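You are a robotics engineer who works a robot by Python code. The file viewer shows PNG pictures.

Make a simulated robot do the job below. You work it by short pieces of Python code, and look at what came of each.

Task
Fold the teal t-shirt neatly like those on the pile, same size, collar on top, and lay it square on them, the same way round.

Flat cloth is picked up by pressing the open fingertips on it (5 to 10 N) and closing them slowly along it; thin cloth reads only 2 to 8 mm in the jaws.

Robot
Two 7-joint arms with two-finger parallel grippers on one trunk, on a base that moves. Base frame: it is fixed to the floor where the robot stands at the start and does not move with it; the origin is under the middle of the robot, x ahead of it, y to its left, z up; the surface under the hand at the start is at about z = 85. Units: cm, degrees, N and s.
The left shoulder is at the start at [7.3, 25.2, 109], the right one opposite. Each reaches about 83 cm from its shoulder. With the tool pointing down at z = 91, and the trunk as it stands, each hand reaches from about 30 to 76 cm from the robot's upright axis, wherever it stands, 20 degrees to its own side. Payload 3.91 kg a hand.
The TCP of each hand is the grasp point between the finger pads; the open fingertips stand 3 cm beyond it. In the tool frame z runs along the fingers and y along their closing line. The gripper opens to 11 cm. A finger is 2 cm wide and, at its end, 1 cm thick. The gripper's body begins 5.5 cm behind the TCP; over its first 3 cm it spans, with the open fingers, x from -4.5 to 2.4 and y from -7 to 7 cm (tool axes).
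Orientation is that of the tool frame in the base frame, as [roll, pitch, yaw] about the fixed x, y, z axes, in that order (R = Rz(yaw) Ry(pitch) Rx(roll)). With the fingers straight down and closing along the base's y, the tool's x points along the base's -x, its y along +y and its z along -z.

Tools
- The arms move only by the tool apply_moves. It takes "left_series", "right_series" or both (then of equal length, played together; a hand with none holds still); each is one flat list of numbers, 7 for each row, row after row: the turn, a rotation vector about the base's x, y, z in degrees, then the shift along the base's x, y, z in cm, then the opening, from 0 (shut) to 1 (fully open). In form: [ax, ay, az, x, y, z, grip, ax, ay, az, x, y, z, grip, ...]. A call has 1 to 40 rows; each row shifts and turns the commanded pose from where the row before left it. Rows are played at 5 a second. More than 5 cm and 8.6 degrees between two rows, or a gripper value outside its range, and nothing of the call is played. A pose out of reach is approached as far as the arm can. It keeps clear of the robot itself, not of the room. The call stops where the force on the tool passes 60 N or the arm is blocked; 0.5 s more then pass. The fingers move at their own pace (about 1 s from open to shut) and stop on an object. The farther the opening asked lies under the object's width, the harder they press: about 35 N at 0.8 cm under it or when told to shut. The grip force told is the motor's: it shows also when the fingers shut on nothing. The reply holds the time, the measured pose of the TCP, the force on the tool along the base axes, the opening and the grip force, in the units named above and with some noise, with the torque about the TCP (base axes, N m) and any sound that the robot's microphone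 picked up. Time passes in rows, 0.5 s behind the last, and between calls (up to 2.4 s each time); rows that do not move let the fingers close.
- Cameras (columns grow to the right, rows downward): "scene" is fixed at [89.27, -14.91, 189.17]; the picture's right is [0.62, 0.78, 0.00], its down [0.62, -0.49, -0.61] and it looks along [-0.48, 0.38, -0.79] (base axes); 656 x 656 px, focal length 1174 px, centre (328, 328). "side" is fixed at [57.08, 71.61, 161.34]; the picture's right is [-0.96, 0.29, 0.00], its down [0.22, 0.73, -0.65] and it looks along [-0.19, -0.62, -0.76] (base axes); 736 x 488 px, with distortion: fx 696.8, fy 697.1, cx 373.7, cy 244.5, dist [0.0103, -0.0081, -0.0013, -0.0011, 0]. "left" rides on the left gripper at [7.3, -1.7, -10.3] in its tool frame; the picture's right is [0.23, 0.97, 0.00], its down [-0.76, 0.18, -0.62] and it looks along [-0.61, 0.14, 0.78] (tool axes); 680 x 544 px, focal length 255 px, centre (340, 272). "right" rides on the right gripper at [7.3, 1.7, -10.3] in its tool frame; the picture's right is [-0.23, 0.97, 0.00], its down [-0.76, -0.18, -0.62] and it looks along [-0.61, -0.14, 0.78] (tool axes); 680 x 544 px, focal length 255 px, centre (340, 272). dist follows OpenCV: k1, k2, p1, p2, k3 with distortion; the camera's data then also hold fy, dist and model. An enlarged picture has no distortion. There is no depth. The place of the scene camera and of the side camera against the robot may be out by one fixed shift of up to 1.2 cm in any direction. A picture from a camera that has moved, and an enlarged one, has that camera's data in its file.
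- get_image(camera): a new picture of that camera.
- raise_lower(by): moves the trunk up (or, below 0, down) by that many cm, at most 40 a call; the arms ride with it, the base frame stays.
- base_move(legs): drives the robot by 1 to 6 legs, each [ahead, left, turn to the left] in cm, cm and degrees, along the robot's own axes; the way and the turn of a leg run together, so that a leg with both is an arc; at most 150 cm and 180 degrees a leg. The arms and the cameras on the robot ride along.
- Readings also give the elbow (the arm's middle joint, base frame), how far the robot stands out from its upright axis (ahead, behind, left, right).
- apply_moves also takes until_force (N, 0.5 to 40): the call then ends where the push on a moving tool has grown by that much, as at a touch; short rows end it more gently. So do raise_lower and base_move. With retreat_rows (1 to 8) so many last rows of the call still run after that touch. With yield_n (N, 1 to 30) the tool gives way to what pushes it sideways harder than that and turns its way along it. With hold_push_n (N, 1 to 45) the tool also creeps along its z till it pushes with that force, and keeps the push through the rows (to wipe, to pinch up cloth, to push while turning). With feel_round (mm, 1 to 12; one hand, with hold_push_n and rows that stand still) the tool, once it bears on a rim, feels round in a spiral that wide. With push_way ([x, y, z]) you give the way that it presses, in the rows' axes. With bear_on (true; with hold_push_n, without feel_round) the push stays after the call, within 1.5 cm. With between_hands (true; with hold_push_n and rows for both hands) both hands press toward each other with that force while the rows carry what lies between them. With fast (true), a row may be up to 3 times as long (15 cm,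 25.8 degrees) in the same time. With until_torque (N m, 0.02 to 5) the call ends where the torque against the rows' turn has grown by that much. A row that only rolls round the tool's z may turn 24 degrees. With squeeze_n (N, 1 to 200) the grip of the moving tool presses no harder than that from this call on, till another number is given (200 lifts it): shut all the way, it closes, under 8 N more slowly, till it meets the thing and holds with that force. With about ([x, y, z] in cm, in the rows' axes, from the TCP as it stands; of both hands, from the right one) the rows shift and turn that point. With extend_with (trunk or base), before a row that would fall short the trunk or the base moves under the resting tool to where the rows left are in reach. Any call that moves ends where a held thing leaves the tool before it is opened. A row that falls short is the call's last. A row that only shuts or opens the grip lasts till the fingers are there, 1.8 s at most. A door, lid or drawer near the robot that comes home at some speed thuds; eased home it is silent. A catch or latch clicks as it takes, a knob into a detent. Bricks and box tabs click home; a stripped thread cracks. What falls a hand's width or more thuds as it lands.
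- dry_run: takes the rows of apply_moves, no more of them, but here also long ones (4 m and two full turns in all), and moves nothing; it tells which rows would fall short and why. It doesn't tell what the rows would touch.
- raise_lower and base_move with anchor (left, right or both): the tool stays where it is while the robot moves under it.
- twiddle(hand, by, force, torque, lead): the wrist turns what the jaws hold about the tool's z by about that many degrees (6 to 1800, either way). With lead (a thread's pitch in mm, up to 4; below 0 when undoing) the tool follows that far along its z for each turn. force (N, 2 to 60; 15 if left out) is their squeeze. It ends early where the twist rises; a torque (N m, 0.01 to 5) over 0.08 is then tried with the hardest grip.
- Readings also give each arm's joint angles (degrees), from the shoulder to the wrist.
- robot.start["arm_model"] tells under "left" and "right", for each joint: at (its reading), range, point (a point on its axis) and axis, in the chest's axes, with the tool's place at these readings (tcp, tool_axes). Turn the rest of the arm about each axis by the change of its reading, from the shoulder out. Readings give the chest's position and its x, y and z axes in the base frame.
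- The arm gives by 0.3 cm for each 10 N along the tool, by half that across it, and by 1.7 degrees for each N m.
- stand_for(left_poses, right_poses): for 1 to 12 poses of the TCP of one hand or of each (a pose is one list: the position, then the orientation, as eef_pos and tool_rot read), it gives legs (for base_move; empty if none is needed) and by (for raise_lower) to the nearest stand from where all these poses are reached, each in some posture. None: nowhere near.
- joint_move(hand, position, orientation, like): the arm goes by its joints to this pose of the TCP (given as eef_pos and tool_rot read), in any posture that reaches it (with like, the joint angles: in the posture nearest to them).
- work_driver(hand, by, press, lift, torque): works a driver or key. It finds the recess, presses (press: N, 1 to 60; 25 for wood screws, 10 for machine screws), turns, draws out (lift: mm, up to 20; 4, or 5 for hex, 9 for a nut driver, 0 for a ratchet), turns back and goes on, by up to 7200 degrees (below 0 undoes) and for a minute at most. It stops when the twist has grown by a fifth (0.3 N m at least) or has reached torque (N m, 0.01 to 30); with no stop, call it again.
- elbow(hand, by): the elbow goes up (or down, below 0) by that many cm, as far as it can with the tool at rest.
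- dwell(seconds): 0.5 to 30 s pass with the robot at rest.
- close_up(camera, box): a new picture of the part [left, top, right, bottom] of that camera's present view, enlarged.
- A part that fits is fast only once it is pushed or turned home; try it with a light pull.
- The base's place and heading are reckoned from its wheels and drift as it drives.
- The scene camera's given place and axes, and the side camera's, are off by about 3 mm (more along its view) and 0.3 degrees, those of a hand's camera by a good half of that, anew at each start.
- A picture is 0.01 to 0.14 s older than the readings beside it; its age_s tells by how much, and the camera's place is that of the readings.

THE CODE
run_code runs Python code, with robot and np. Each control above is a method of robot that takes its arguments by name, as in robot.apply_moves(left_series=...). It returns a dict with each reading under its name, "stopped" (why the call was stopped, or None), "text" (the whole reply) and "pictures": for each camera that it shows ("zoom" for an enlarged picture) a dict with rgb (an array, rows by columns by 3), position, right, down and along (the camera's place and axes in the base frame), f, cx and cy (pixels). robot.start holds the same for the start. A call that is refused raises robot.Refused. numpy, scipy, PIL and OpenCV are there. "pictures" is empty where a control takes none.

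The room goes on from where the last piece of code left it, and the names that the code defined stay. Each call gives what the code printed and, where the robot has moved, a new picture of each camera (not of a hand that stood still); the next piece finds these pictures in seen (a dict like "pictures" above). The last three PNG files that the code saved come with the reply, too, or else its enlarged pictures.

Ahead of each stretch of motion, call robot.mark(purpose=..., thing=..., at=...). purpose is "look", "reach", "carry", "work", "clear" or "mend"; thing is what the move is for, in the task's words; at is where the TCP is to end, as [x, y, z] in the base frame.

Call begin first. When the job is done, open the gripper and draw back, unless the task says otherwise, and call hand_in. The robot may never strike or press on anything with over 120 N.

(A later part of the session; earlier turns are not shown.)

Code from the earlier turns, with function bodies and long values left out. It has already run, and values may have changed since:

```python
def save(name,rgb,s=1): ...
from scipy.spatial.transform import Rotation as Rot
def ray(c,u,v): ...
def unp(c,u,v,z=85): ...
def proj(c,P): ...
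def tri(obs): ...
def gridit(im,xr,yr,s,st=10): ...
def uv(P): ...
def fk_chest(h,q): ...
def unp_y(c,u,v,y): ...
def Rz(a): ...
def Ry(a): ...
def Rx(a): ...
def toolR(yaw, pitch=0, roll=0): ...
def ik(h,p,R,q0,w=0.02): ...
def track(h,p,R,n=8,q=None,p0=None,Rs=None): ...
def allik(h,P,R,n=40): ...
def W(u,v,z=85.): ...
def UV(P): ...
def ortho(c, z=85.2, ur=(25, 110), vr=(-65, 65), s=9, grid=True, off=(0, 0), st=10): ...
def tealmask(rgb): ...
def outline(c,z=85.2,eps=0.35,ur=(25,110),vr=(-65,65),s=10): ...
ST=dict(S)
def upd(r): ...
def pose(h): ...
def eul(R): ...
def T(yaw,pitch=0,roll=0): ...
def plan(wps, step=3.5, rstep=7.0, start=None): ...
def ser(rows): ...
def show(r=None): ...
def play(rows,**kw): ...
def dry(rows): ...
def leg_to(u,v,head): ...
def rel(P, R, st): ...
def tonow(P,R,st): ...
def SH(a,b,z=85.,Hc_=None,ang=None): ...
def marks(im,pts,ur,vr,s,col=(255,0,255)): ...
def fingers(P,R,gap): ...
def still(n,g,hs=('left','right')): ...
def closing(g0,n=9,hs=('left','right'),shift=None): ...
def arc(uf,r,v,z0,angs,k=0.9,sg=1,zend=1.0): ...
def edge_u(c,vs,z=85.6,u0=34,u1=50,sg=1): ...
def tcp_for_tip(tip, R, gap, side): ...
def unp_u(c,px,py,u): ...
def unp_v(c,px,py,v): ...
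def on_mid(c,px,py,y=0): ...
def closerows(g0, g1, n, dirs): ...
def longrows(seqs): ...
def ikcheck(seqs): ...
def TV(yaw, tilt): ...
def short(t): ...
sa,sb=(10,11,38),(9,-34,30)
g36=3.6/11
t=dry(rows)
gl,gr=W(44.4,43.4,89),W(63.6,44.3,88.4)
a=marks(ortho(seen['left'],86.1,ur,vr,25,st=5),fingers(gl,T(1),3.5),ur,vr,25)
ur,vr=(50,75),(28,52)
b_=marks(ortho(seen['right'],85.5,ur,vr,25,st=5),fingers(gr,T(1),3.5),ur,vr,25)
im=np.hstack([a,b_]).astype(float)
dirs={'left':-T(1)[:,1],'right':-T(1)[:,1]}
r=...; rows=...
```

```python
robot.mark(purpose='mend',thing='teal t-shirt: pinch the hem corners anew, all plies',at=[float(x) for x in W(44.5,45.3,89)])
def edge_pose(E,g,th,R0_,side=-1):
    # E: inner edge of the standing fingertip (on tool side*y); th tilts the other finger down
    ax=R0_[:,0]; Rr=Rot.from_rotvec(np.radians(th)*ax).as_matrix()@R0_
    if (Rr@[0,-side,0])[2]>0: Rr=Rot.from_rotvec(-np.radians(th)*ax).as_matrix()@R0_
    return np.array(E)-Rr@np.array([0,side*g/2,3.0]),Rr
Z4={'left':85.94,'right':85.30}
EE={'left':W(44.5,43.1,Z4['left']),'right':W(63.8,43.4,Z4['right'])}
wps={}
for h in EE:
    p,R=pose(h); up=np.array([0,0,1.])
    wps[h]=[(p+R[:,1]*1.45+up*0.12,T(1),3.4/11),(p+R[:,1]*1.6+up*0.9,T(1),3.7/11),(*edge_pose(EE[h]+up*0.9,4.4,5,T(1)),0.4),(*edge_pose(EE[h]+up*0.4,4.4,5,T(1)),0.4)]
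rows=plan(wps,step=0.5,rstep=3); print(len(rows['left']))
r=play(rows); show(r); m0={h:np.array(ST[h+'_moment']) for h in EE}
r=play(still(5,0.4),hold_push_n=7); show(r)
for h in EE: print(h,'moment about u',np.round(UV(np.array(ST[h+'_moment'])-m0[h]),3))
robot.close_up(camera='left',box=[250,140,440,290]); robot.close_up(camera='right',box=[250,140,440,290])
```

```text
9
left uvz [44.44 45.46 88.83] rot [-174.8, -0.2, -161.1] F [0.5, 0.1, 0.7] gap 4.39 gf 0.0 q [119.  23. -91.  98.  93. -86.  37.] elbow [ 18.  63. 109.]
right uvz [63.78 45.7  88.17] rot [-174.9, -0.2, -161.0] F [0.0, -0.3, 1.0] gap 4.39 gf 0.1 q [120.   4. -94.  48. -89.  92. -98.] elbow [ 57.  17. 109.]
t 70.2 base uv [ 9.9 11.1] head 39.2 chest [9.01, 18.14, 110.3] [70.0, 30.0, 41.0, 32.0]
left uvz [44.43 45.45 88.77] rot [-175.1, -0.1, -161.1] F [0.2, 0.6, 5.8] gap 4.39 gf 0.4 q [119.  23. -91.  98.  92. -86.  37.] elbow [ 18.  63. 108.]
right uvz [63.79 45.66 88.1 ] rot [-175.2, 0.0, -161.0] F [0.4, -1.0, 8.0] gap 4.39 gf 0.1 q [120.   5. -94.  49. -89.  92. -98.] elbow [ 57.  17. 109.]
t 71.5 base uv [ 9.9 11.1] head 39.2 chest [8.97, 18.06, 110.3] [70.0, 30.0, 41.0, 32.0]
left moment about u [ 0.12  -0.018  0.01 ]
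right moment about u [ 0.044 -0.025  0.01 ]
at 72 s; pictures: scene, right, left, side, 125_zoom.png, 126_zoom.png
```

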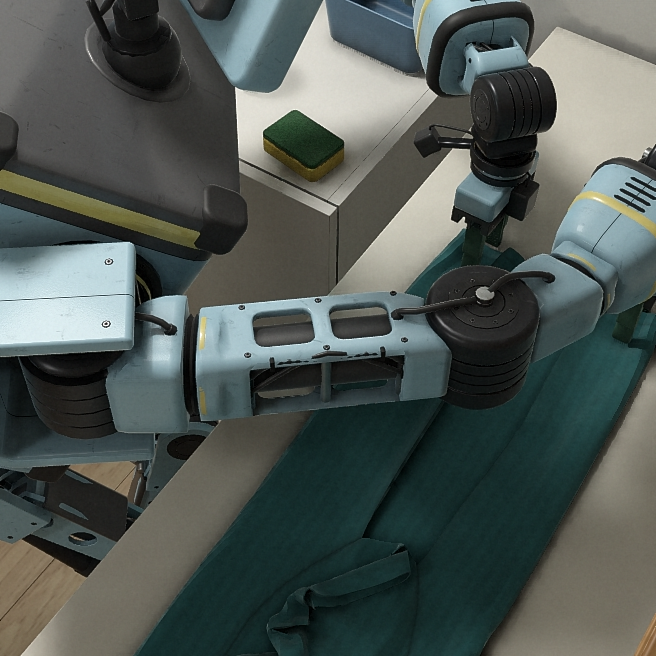

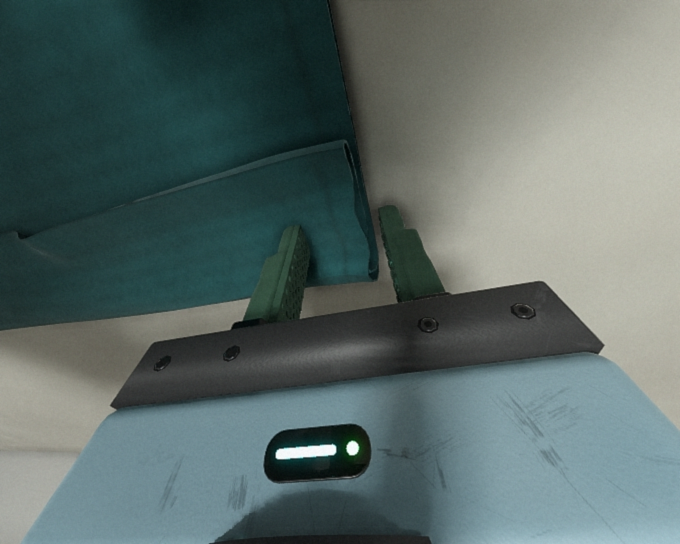

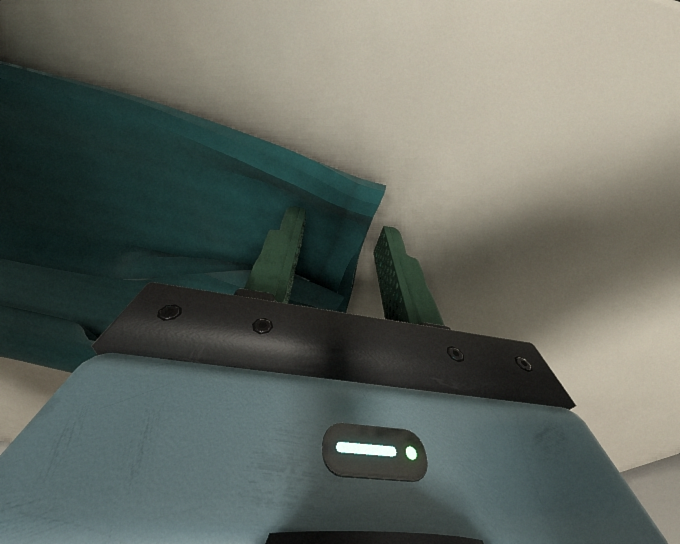

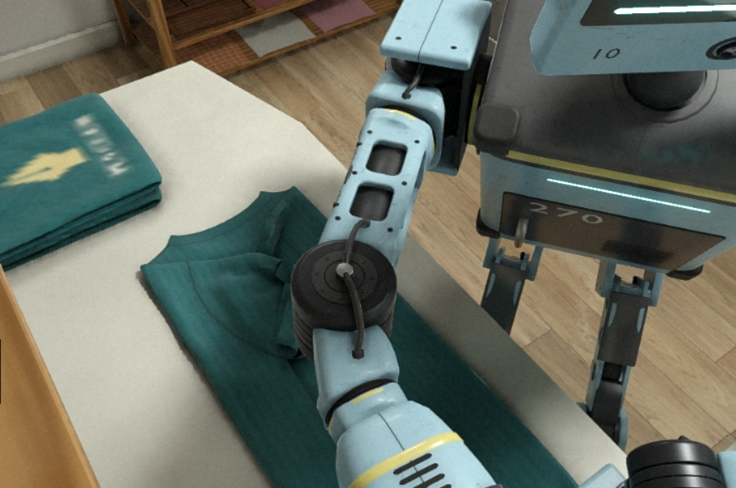

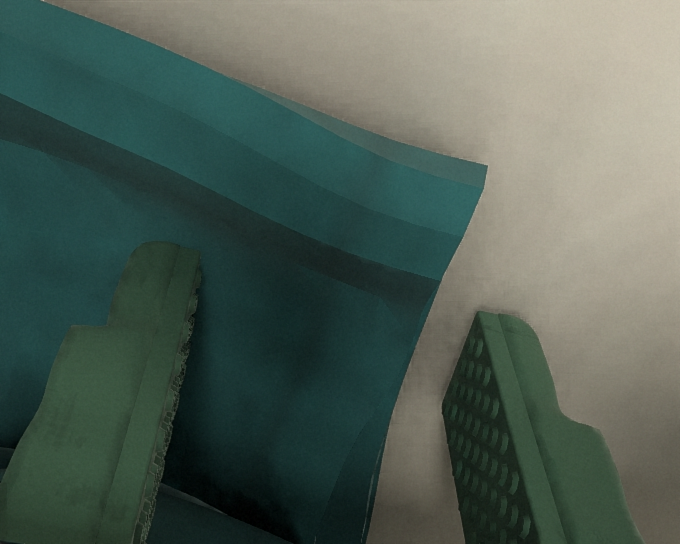

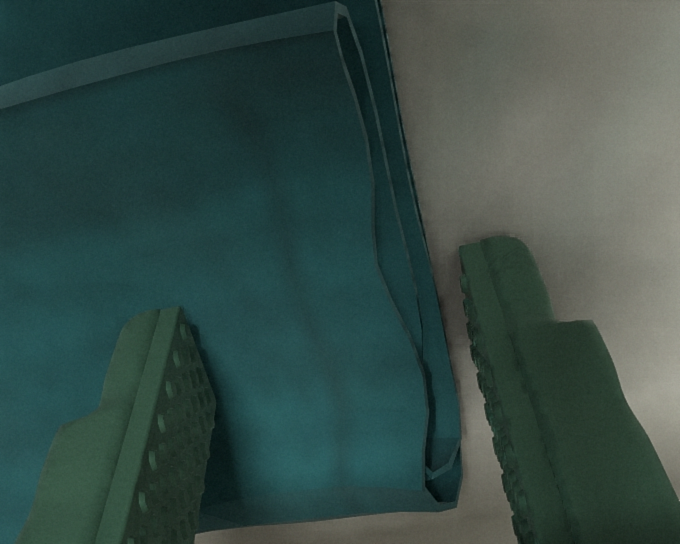

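```python
def edge_close(yawR,gs,dh,th0,hs=('left','right'),g0=None):
    out={}
    for h in hs:
        seq=[edge_pose(np.zeros(3),g0[h] if isinstance(g0,dict) else g0,th0,yawR)]
        for g in gs: seq.append(edge_pose(np.zeros(3),g,np.degrees(np.arcsin(dh/(g+0.3))),yawR))
        rows=[]
        for (p0,Ra),(p1,Rb),g in zip(seq[:-1],seq[1:],gs):
            rows.append([*np.degrees(Rot.from_matrix(Rb@Ra.T).as_rotvec()),*(p1-p0),g/11])
        out[h]=np.array(rows)
    return out
gs=[4.05,3.7,3.35,3.0,2.65,2.3,1.95,1.6]
rows=edge_close(T(1),gs,0.37,5,g0=4.4); print(np.round(rows['left'],2))
r=play(rows,hold_push_n=7); show(r)
for h in EE: print(h,'moment about u',np.round(UV(np.array(ST[h+'_moment'])-m0[h]),3))
robot.close_up(camera='left',box=[250,140,440,290]); robot.close_up(camera='right',box=[250,140,440,290])
```

```text
[[ 0.11  0.04  0.    0.06 -0.17  0.02  0.37]
 [-0.4  -0.14 -0.    0.05 -0.14 -0.    0.34]
 [-0.48 -0.17 -0.    0.05 -0.14 -0.    0.3 ]
 [-0.59 -0.2   0.    0.05 -0.14 -0.    0.27]
 [-0.73 -0.25 -0.    0.04 -0.13 -0.    0.24]
 [-0.92 -0.32  0.    0.04 -0.12 -0.    0.21]
 [-1.21 -0.42  0.    0.04 -0.1  -0.01  0.18]
 [-1.67 -0.57 -0.    0.03 -0.08 -0.01  0.15]]
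left uvz [44.44 44.61 88.75] rot [-169.0, 0.2, -160.9] F [0.3, 5.0, 7.8] gap 1.6 gf 1.9 q [117.  24. -89.  98.  96. -84.  36.] elbow [ 17.  63. 107.]
right uvz [63.74 44.74 88.15] rot [-169.2, 0.0, -161.1] F [-1.4, 3.0, 7.1] gap 1.53 gf 1.7 q [ 120.    2.  -95.   44.  -88.   97. -100.] elbow [ 56.  18. 109.]
t 73.6 base uv [ 9.9 11.1] head 39.2 chest [8.92, 18.12, 110.29] [71.0, 30.0, 42.0, 31.0]
left moment about u [ 0.24   0.027 -0.03 ]
right moment about u [0.136 0.029 0.   ]
at 74 s; pictures: scene, right, left, side, 129_zoom.png, 130_zoom.png
```

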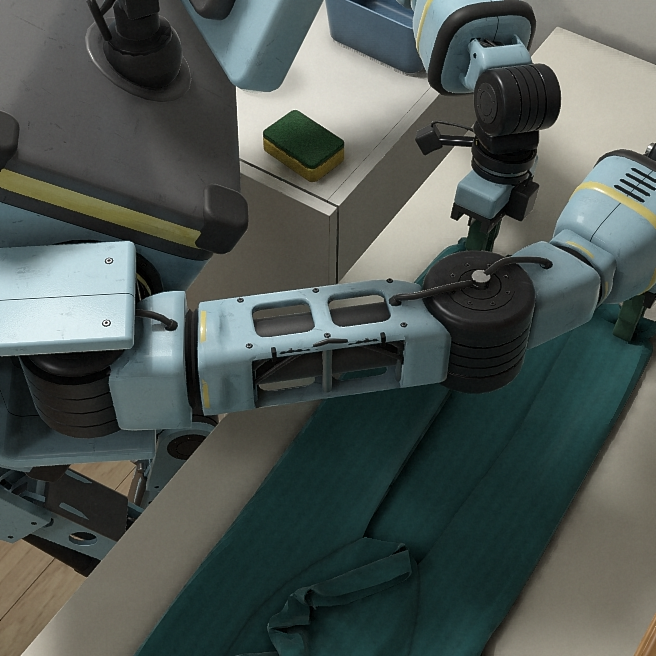

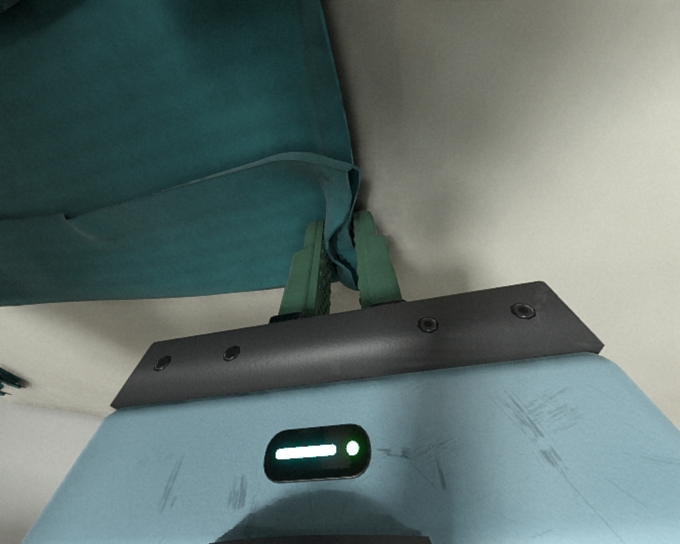

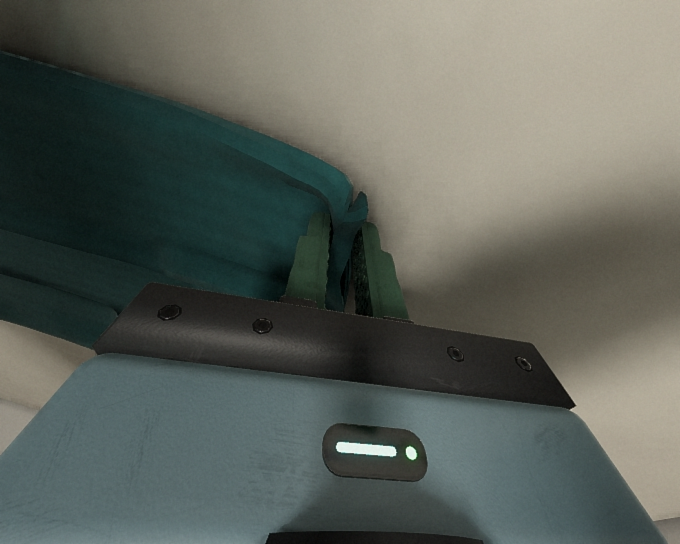

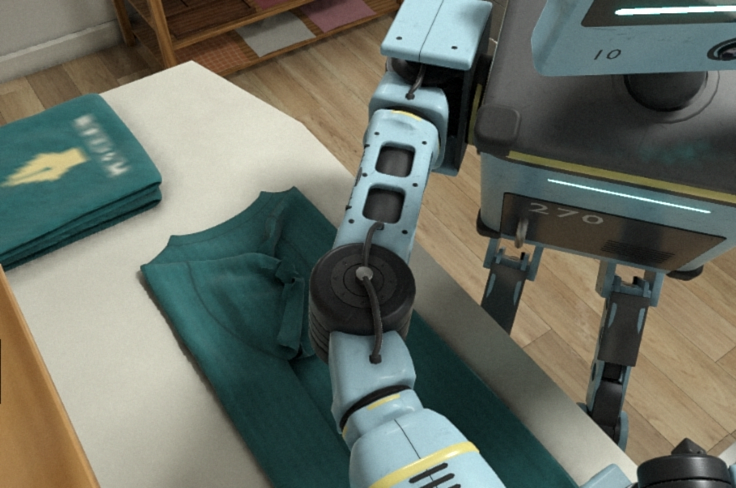

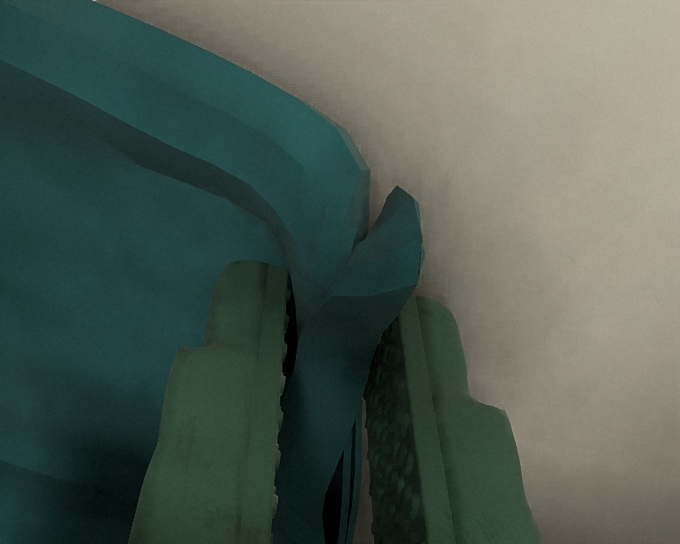

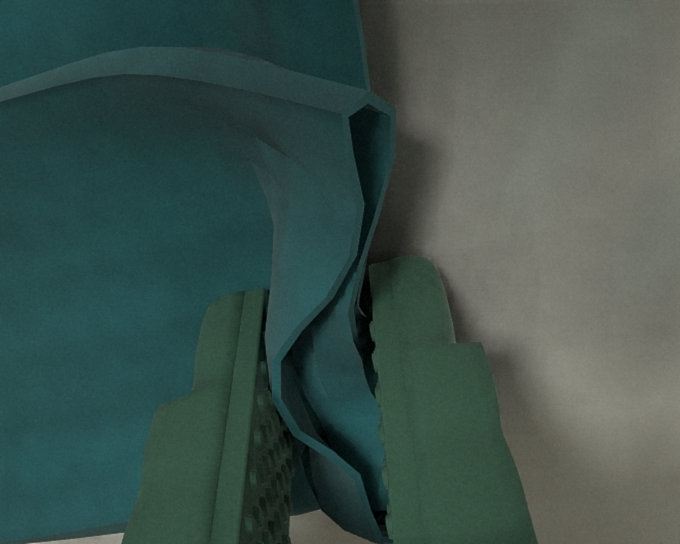

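```python
rows=edge_close(T(1),[1.25,0.85],0.37,np.degrees(np.arcsin(0.37/1.9)),g0=1.6)
for h in rows: rows[h][-1,6]=0; rows[h]=np.vstack([rows[h],np.zeros((3,7))])
r=play(rows,hold_push_n=7); show(r)
robot.mark(purpose='work',thing='teal t-shirt: fold the hem up to the collar',at=[float(x) for x in W(45.4,-18,92)])
def tip(h):
    p,R=pose(h); return UV(p+3*R[:,2])
TIP0={h:tip(h) for h in EE}; print(TIP0)
def tp(u,v,z,R): return W(u,v,z)-3*R[:,2]
R=TV(1,-14)
rows=plan({h:[(tp(TIP0[h][0],TIP0[h][1]-1.8,TIP0[h][2]+4.5,R),R,0)] for h in EE},step=1.5)
r=play(rows); show(r)
robot.close_up(camera='left',box=[220,100,470,300]); robot.close_up(camera='right',box=[220,80,470,300])
```

```text
left uvz [44.52 44.64 88.75] rot [-161.4, -0.1, -160.7] F [-0.3, 4.2, 5.7] gap 0.61 gf 7.4 q [114.  26. -86.  96. 100. -82.  31.] elbow [ 17.  64. 106.]
right uvz [63.75 44.81 88.12] rot [-161.4, 0.2, -161.0] F [-0.6, 4.1, 5.9] gap 0.44 gf 35.1 q [ 119.   -8.  -98.   26.  -89.  103. -109.] elbow [ 52.  22. 108.]
t 75.0 base uv [ 9.9 11.1] head 39.2 chest [8.94, 18.15, 110.28] [72.0, 30.0, 43.0, 31.0]
{'left': array([44.53925658, 43.67970737, 85.9066991 ]), 'right': array([63.77498622, 43.85746812, 85.27671209])}
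left uvz [44.39 42.39 93.03] rot [-165.5, -0.1, -161.3] F [1.0, 0.3, -0.5] gap 0.54 gf 5.8 q [119.  23. -84.  98. 101. -86.  38.] elbow [ 18.  63. 109.]
right uvz [63.83 42.62 92.35] rot [-165.4, -0.7, -161.2] F [-0.6, 0.2, 0.2] gap 0.44 gf 34.7 q [124.   4. -94.  48. -86. 104. -99.] elbow [ 57.  17. 111.]
t 76.2 base uv [ 9.9 11.1] head 39.2 chest [9.0, 18.16, 110.3] [70.0, 30.0, 42.0, 32.0]
at 76 s; pictures: scene, right, left, side, 134_zoom.png, 135_zoom.png
```

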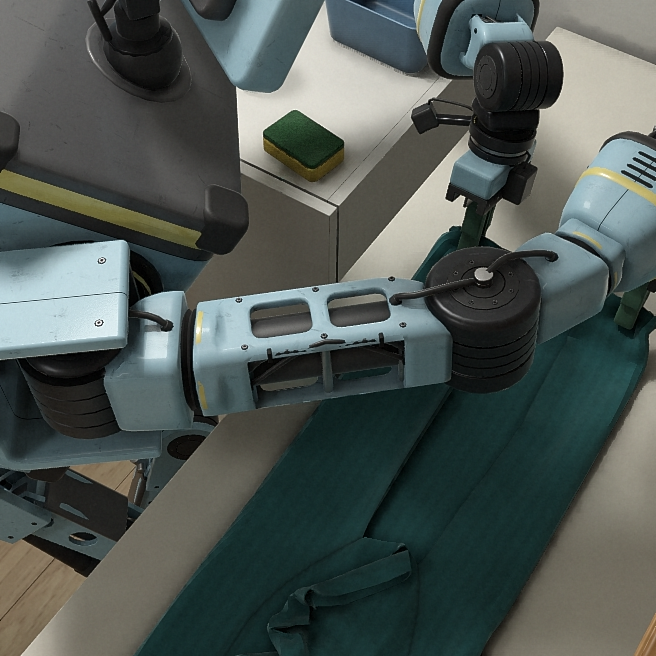

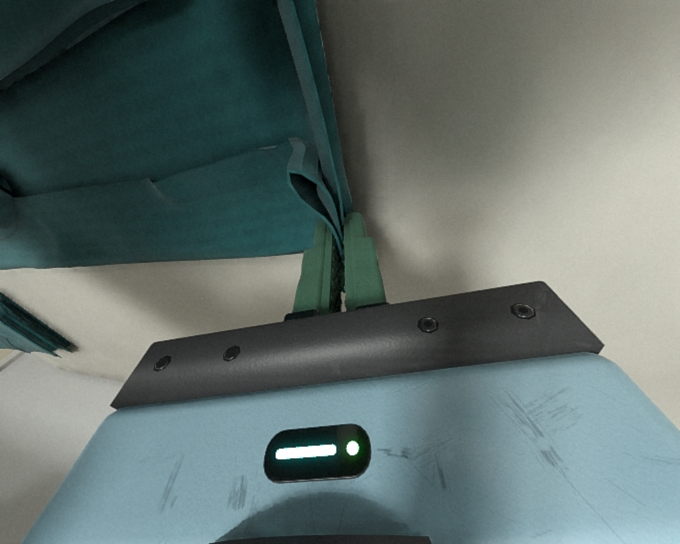

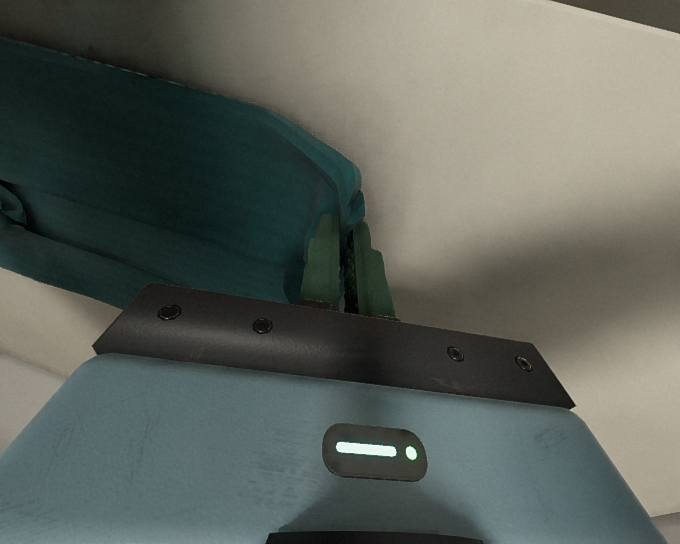

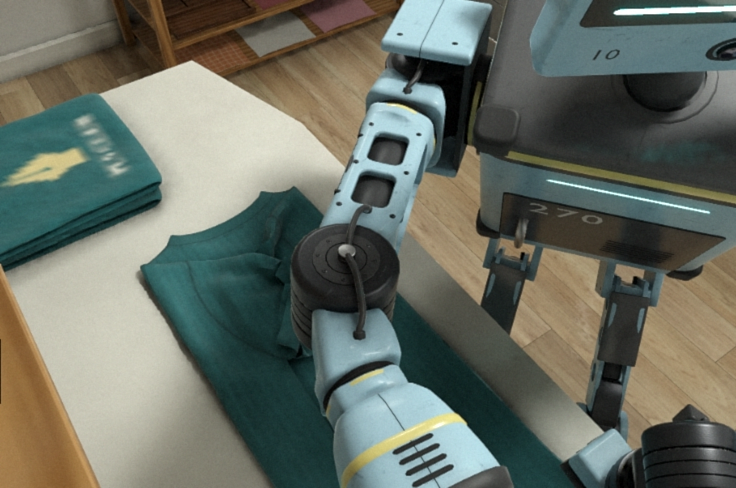

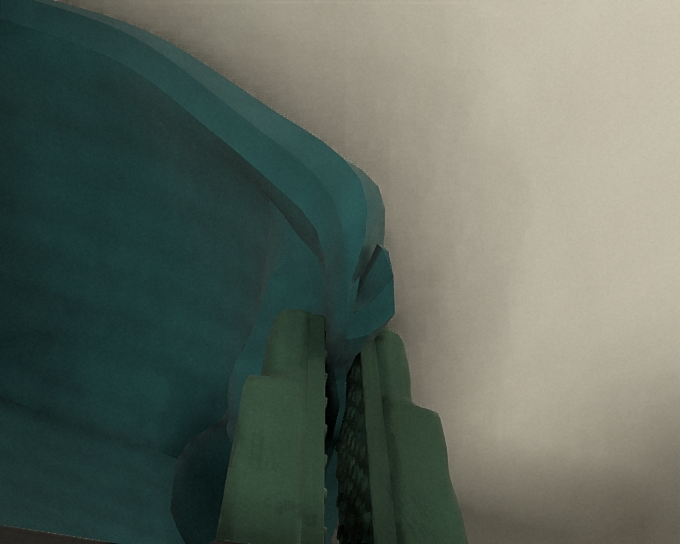

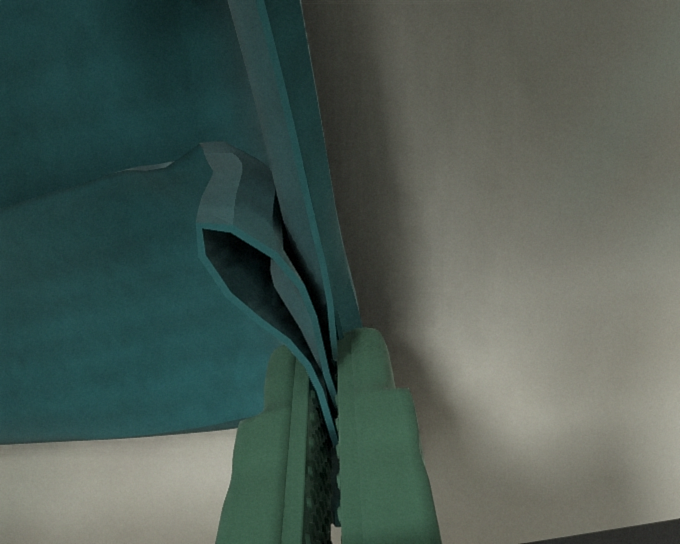

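```python
wps={}
for h in EE:
    t0=TIP0[h]; wps[h]=[]
    for dv,hh,tl in [(6,11.5,-3),(12,18.5,8)]:
        R=TV(1,tl); wps[h].append((tp(t0[0]+dv*0.017,t0[1]-dv,t0[2]+hh,R),R,0))
rows=plan(wps,step=2.5); print(len(rows['left']),dry(rows))
r=play(rows); show(r)
```

```text
8 every row is in reach
left uvz [ 44.8   31.24 107.43] rot [172.1, 0.0, -161.0] F [-0.1, -0.1, -0.1] gap 0.54 gf 5.7 q [ 142.    0.  -83.   92.  108. -102.   56.] elbow [ 25.  52. 122.]
right uvz [ 64.    31.4  106.75] rot [171.7, 0.3, -160.9] F [-0.6, 0.1, -0.3] gap 0.44 gf 35.1 q [133.  38. -80.  92. -80.  99. -86.] elbow [ 64.  -1. 116.]
t 78.9 base uv [ 9.9 11.1] head 39.2 chest [9.01, 18.16, 110.34] [59.0, 30.0, 31.0, 50.0]
at 79 s; pictures: scene, right, left, side
```

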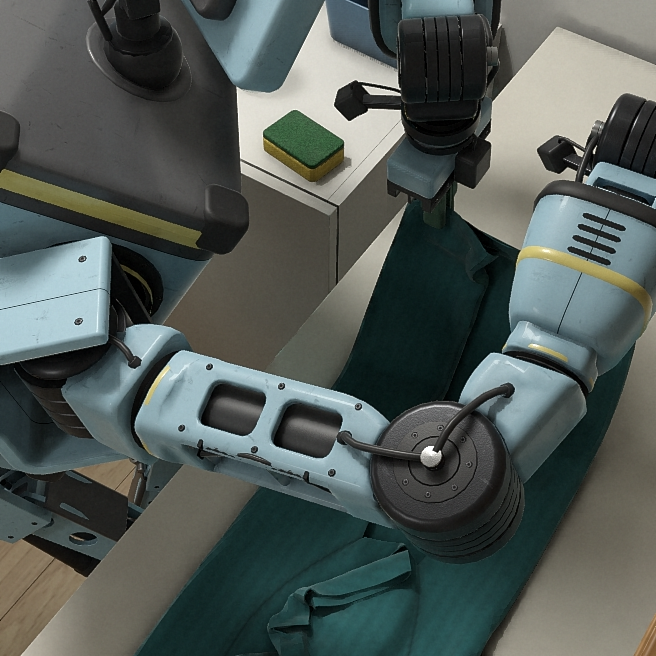

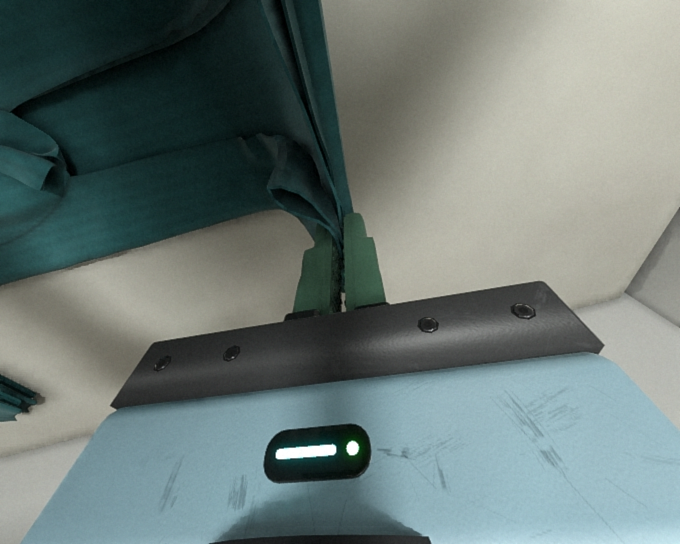

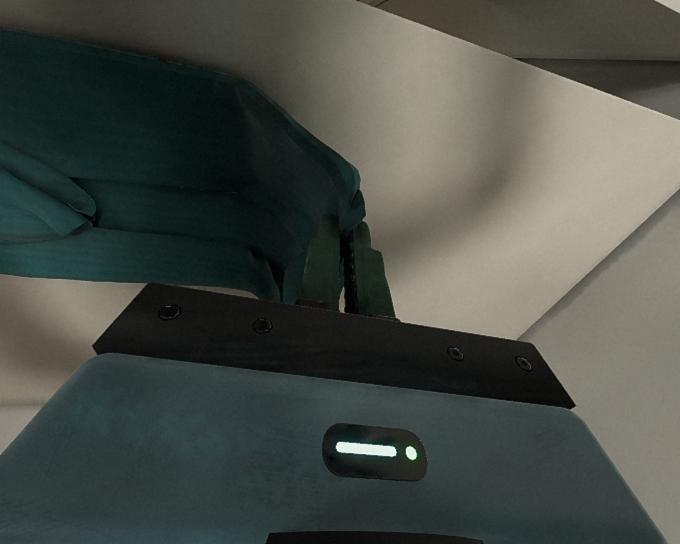

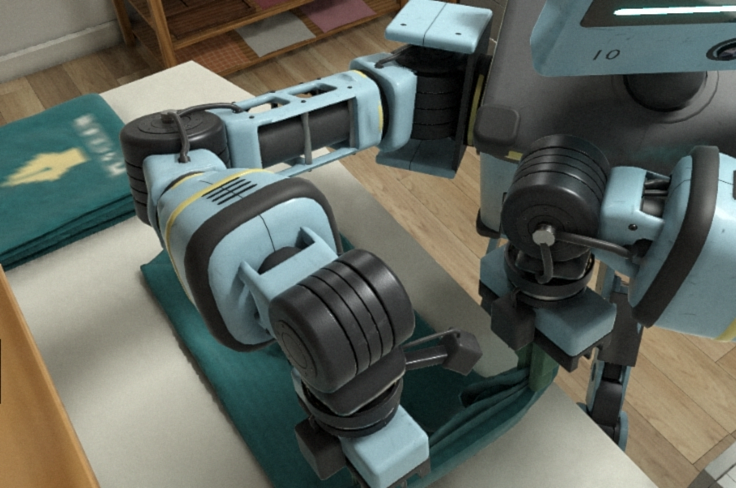

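```python
b=ST['robot x, y, heading']; bu=UV(b[:2])
r=upd(robot.base_move(legs=[leg_to(bu[0]+0.5,bu[1]-31,b[2]-18)])); show(r)
```

```text
left uvz [ 45.54   0.39 107.39] rot [172.1, 0.0, -161.1] F [-0.1, 0.6, 0.0] gap 0.54 gf 5.6 q [ 142.    0.  -83.   92.  108. -102.   56.] elbow [ 26.  21. 122.]
right uvz [ 64.71   0.56 106.7 ] rot [171.7, 0.3, -160.9] F [0.0, -0.2, 0.0] gap 0.44 gf 35.4 q [133.  38. -80.  92. -80.  99. -86.] elbow [ 65. -32. 116.]
t 82.0 base uv [ 10.3 -20. ] head 38.9 chest [19.2, -10.91, 110.31] [60.0, 30.0, 31.0, 50.0]
at 82 s; pictures: scene, right, left, side
```

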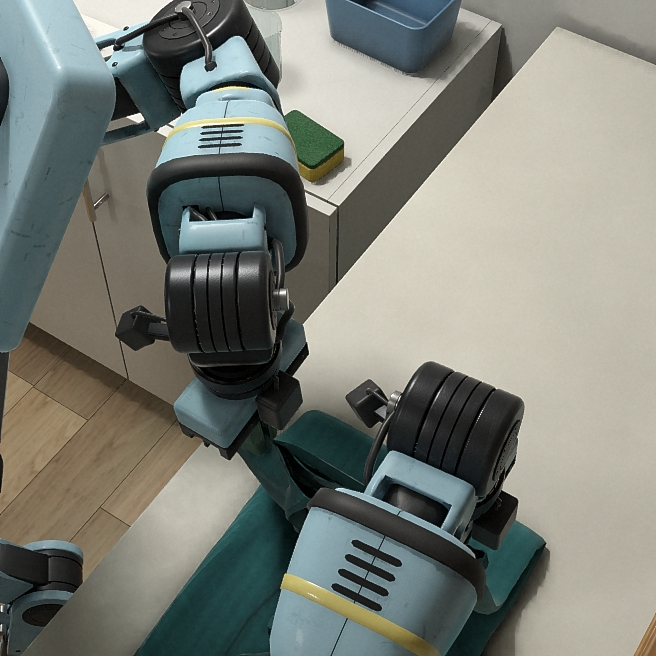

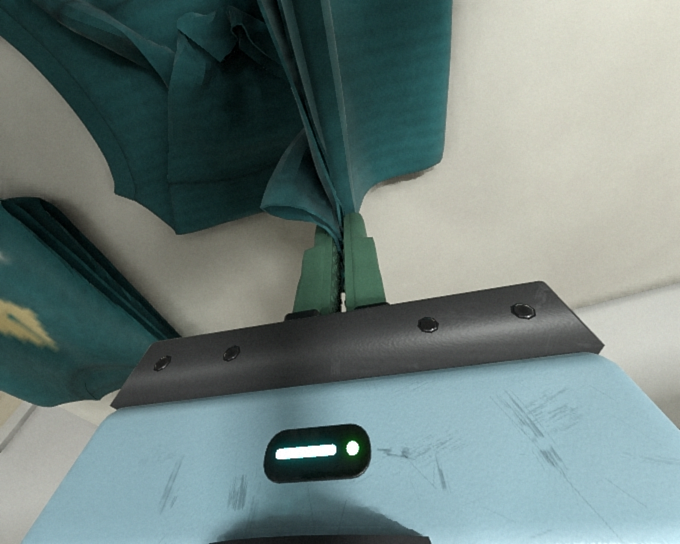

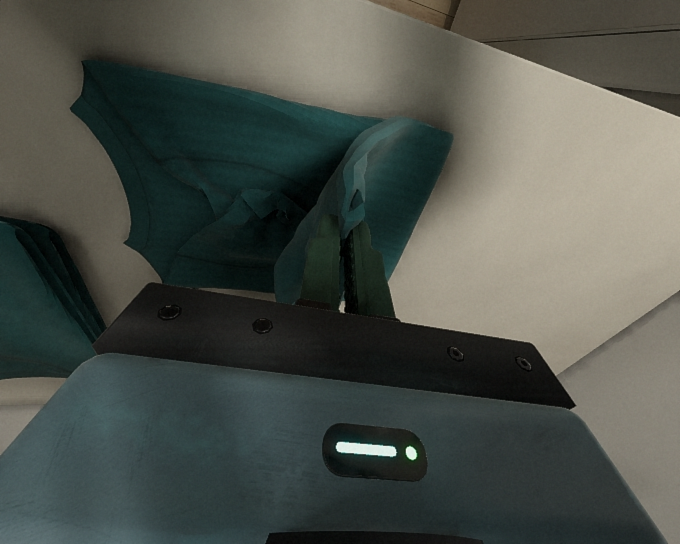

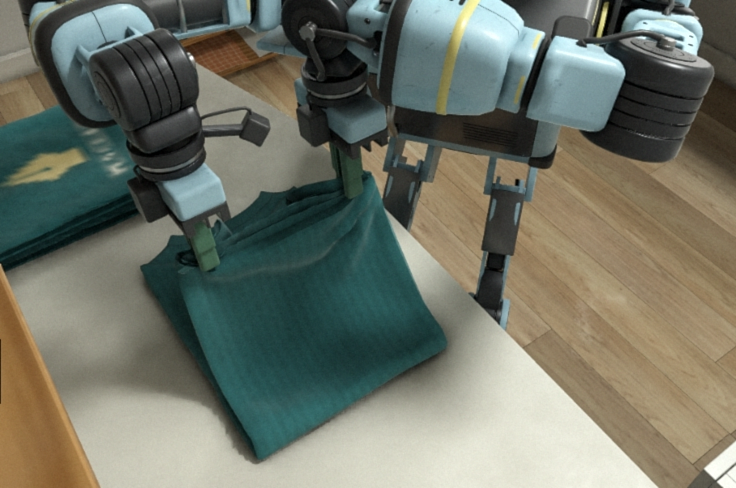

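```python
PL_={k:v for k,v in seen.items()}
save('a.png',np.hstack([ortho(PL_['left'],86,(36,76),(-28,22),12),ortho(PL_['right'],85.4,(36,76),(-28,22),12)]))
zP=robot.close_up(camera='right',box=[0,180,200,420])['pictures']['zoom']; save('b.png',zP['rgb'],1.5)
save('c.png',np.hstack([ortho(PL_['side'],86,(36,76),(-28,22),12),ortho(zP,88.5,(55,100),(-62,-24),480/45)[:480]]))
```

```text
at 83 s; pictures: a.png, b.png, c.png
```

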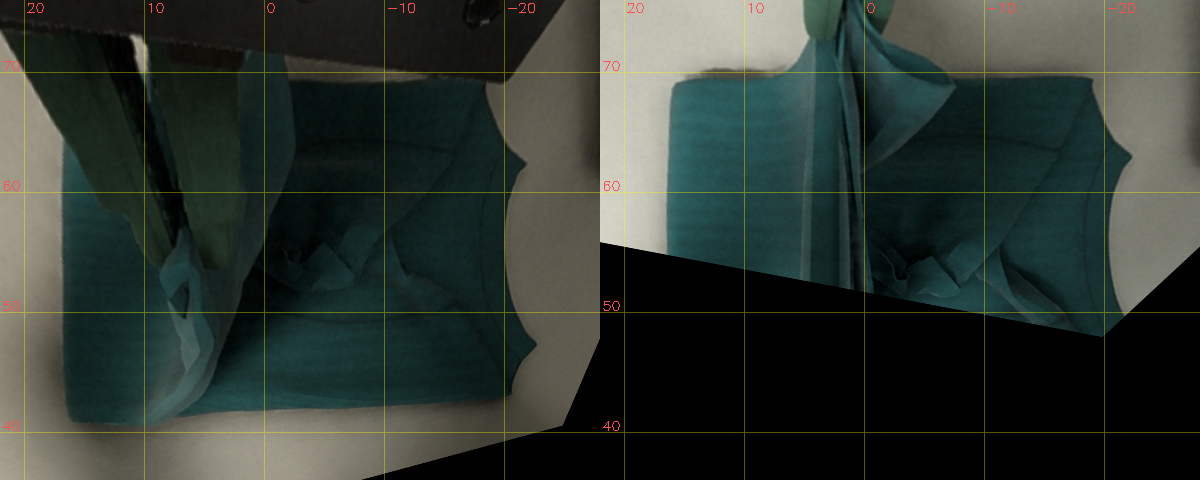

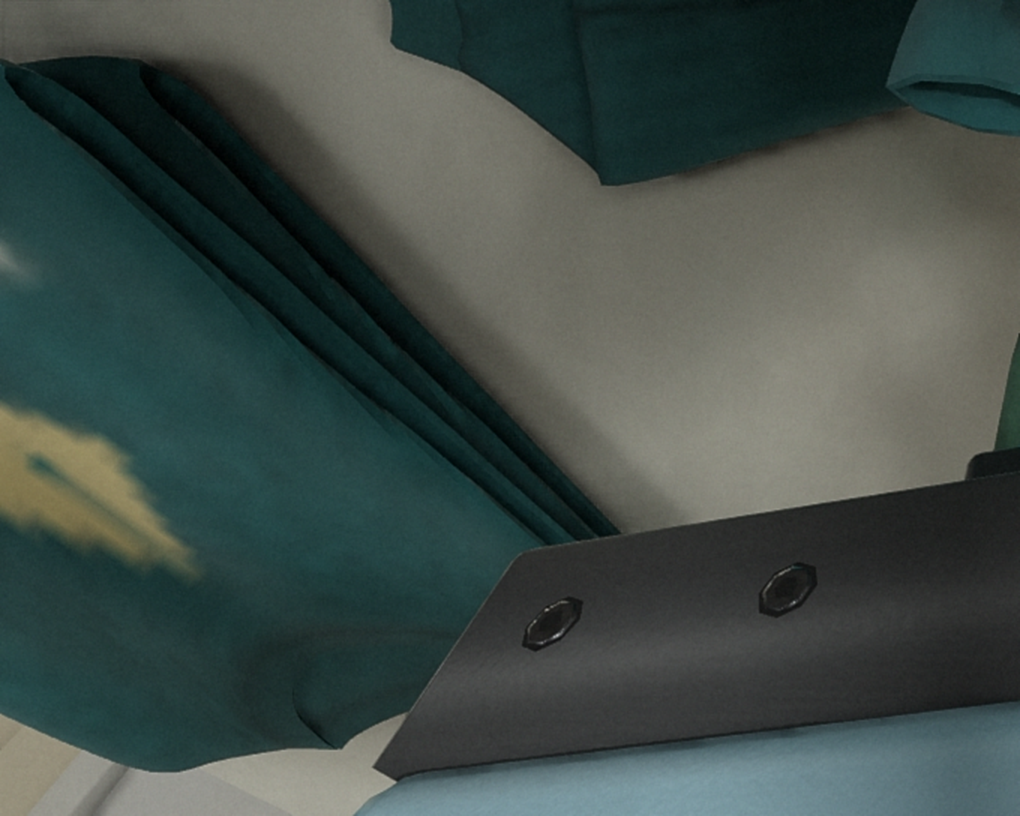

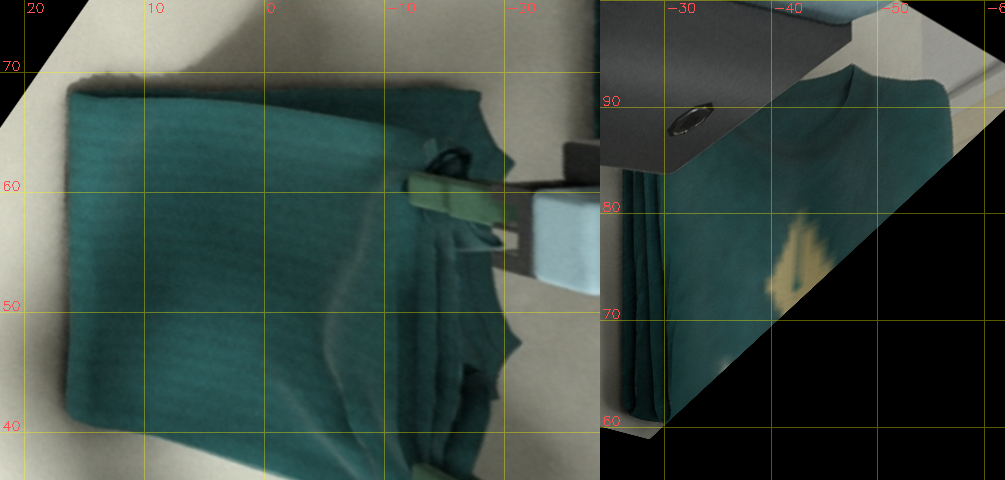

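```python
r=upd(robot.base_move(legs=[leg_to(9.5,-33.5,30)],anchor='both')); show(r)
tl_,tr_=tip('left'),tip('right'); print(tl_,tr_)
ZT={'left':85.57,'right':84.90}
wps={'left':[],'right':[]}
for v,hh,tl in [(-6,18,14),(-11.5,12.3,21),(-14.8,6,27)]:
    R=TV(2,tl); f=(0.9-v)/17
    wps['left'].append((tp(45.7+0.4*f,v-0.35*f,ZT['left']+0.4+hh,R),R,0))
    wps['right'].append((tp(64.9+0.4*f,v+0.35*f,ZT['right']+0.4+hh,R),R,0))
rows=plan(wps,step=2.2); t=dry(rows); print(len(rows['left']),t)
if 'short' not in t and not r['stopped']:
    r=play(rows); show(r)
```

```text
left uvz [ 45.36   0.53 107.41] rot [172.3, 0.0, -161.2] F [0.1, -0.2, -0.2] gap 0.54 gf 5.5 q [ 139.   27.  -85.  100.  104. -106.   45.] elbow [ 22.  18. 120.]
right uvz [ 64.48   0.67 106.75] rot [171.7, 0.4, -161.0] F [-0.3, -0.2, -0.1] gap 0.44 gf 35.2 q [ 134.   -7.  -82.   33.  -85.   97. -109.] elbow [ 52. -29. 118.]
t 86.2 base uv [  9.8 -33.1] head 30.1 chest [23.12, -24.53, 110.33] [68.0, 30.0, 44.0, 31.0]
[ 45.35772361   0.92970957 104.4370504 ] [ 64.49512685   1.09996761 103.78149497]
11 every row is in reach
left uvz [ 46.08 -16.46  94.64] rot [153.0, 0.8, -160.4] F [-1.3, 0.2, -0.2] gap 0.54 gf 5.5 q [ 138.   -6. -101.   99.   97. -101.   73.] elbow [ 34.   2. 119.]
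right uvz [ 65.17 -15.83  93.95] rot [153.1, 0.9, -160.3] F [-0.3, -0.5, 0.1] gap 0.41 gf 35.2 q [114.  41. -79. 101. -93.  71. -93.] elbow [ 62. -55. 107.]
t 89.2 base uv [  9.8 -33.1] head 30.1 chest [23.08, -24.51, 110.46] [60.0, 30.0, 31.0, 52.0]
at 89 s; pictures: scene, right, left, side
```

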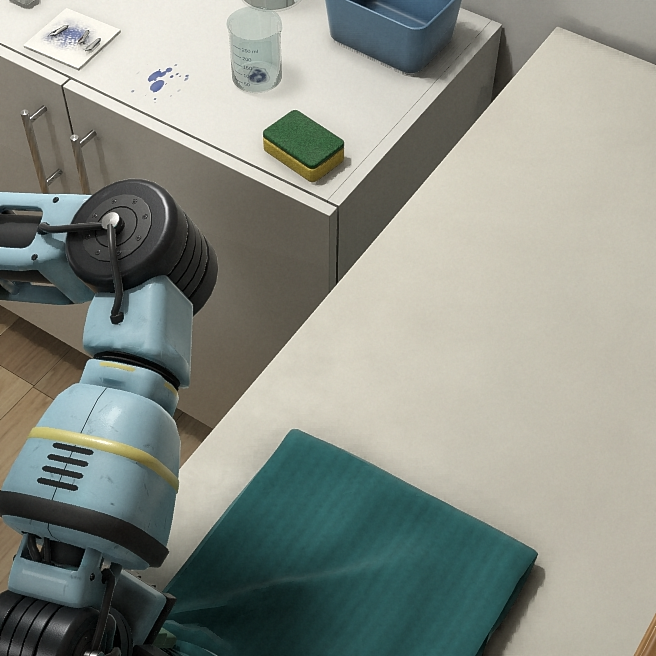

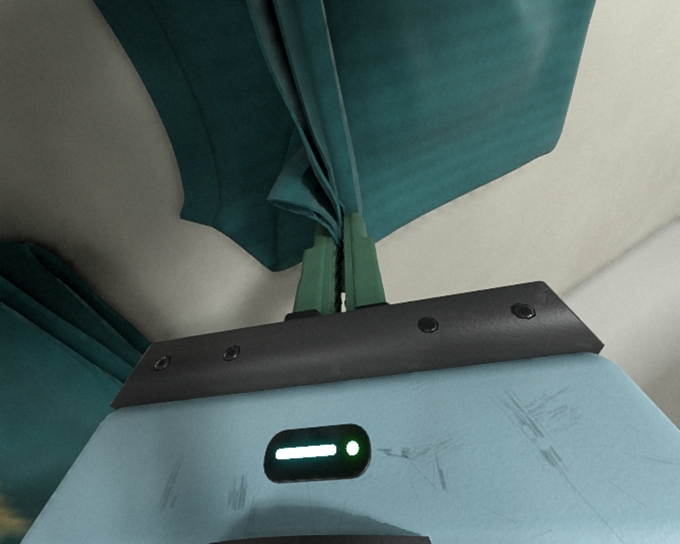

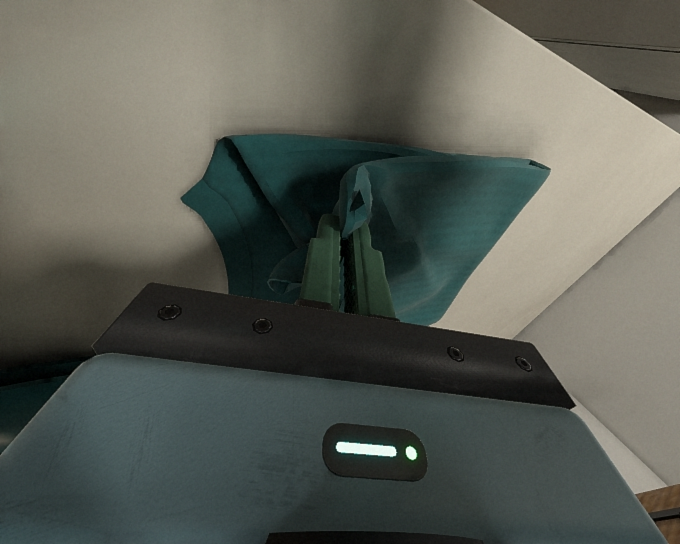

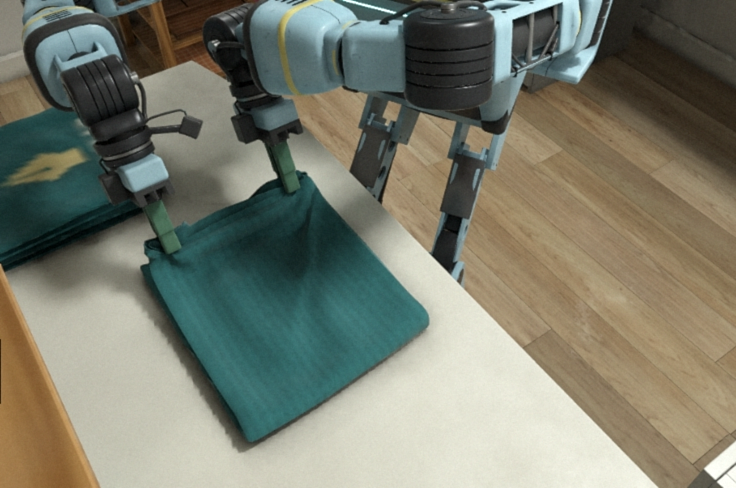

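```python
PM={k:v for k,v in seen.items()}
save('a.png',np.hstack([ortho(PM['left'],86.2,(36,76),(-28,20),13),ortho(PM['right'],85.5,(36,76),(-28,20),13)]))
save('b.png',np.hstack([ortho(PM['side'],86.2,(36,76),(-28,20),13),ortho(PM['scene'],86.2,(36,76),(-28,20),13)]))
z=robot.close_up(camera='side',box=[120,140,350,300])['pictures']['zoom']; save('c.png',z['rgb'],1.5)
```

```text
at 90 s; pictures: a.png, b.png, c.png
```

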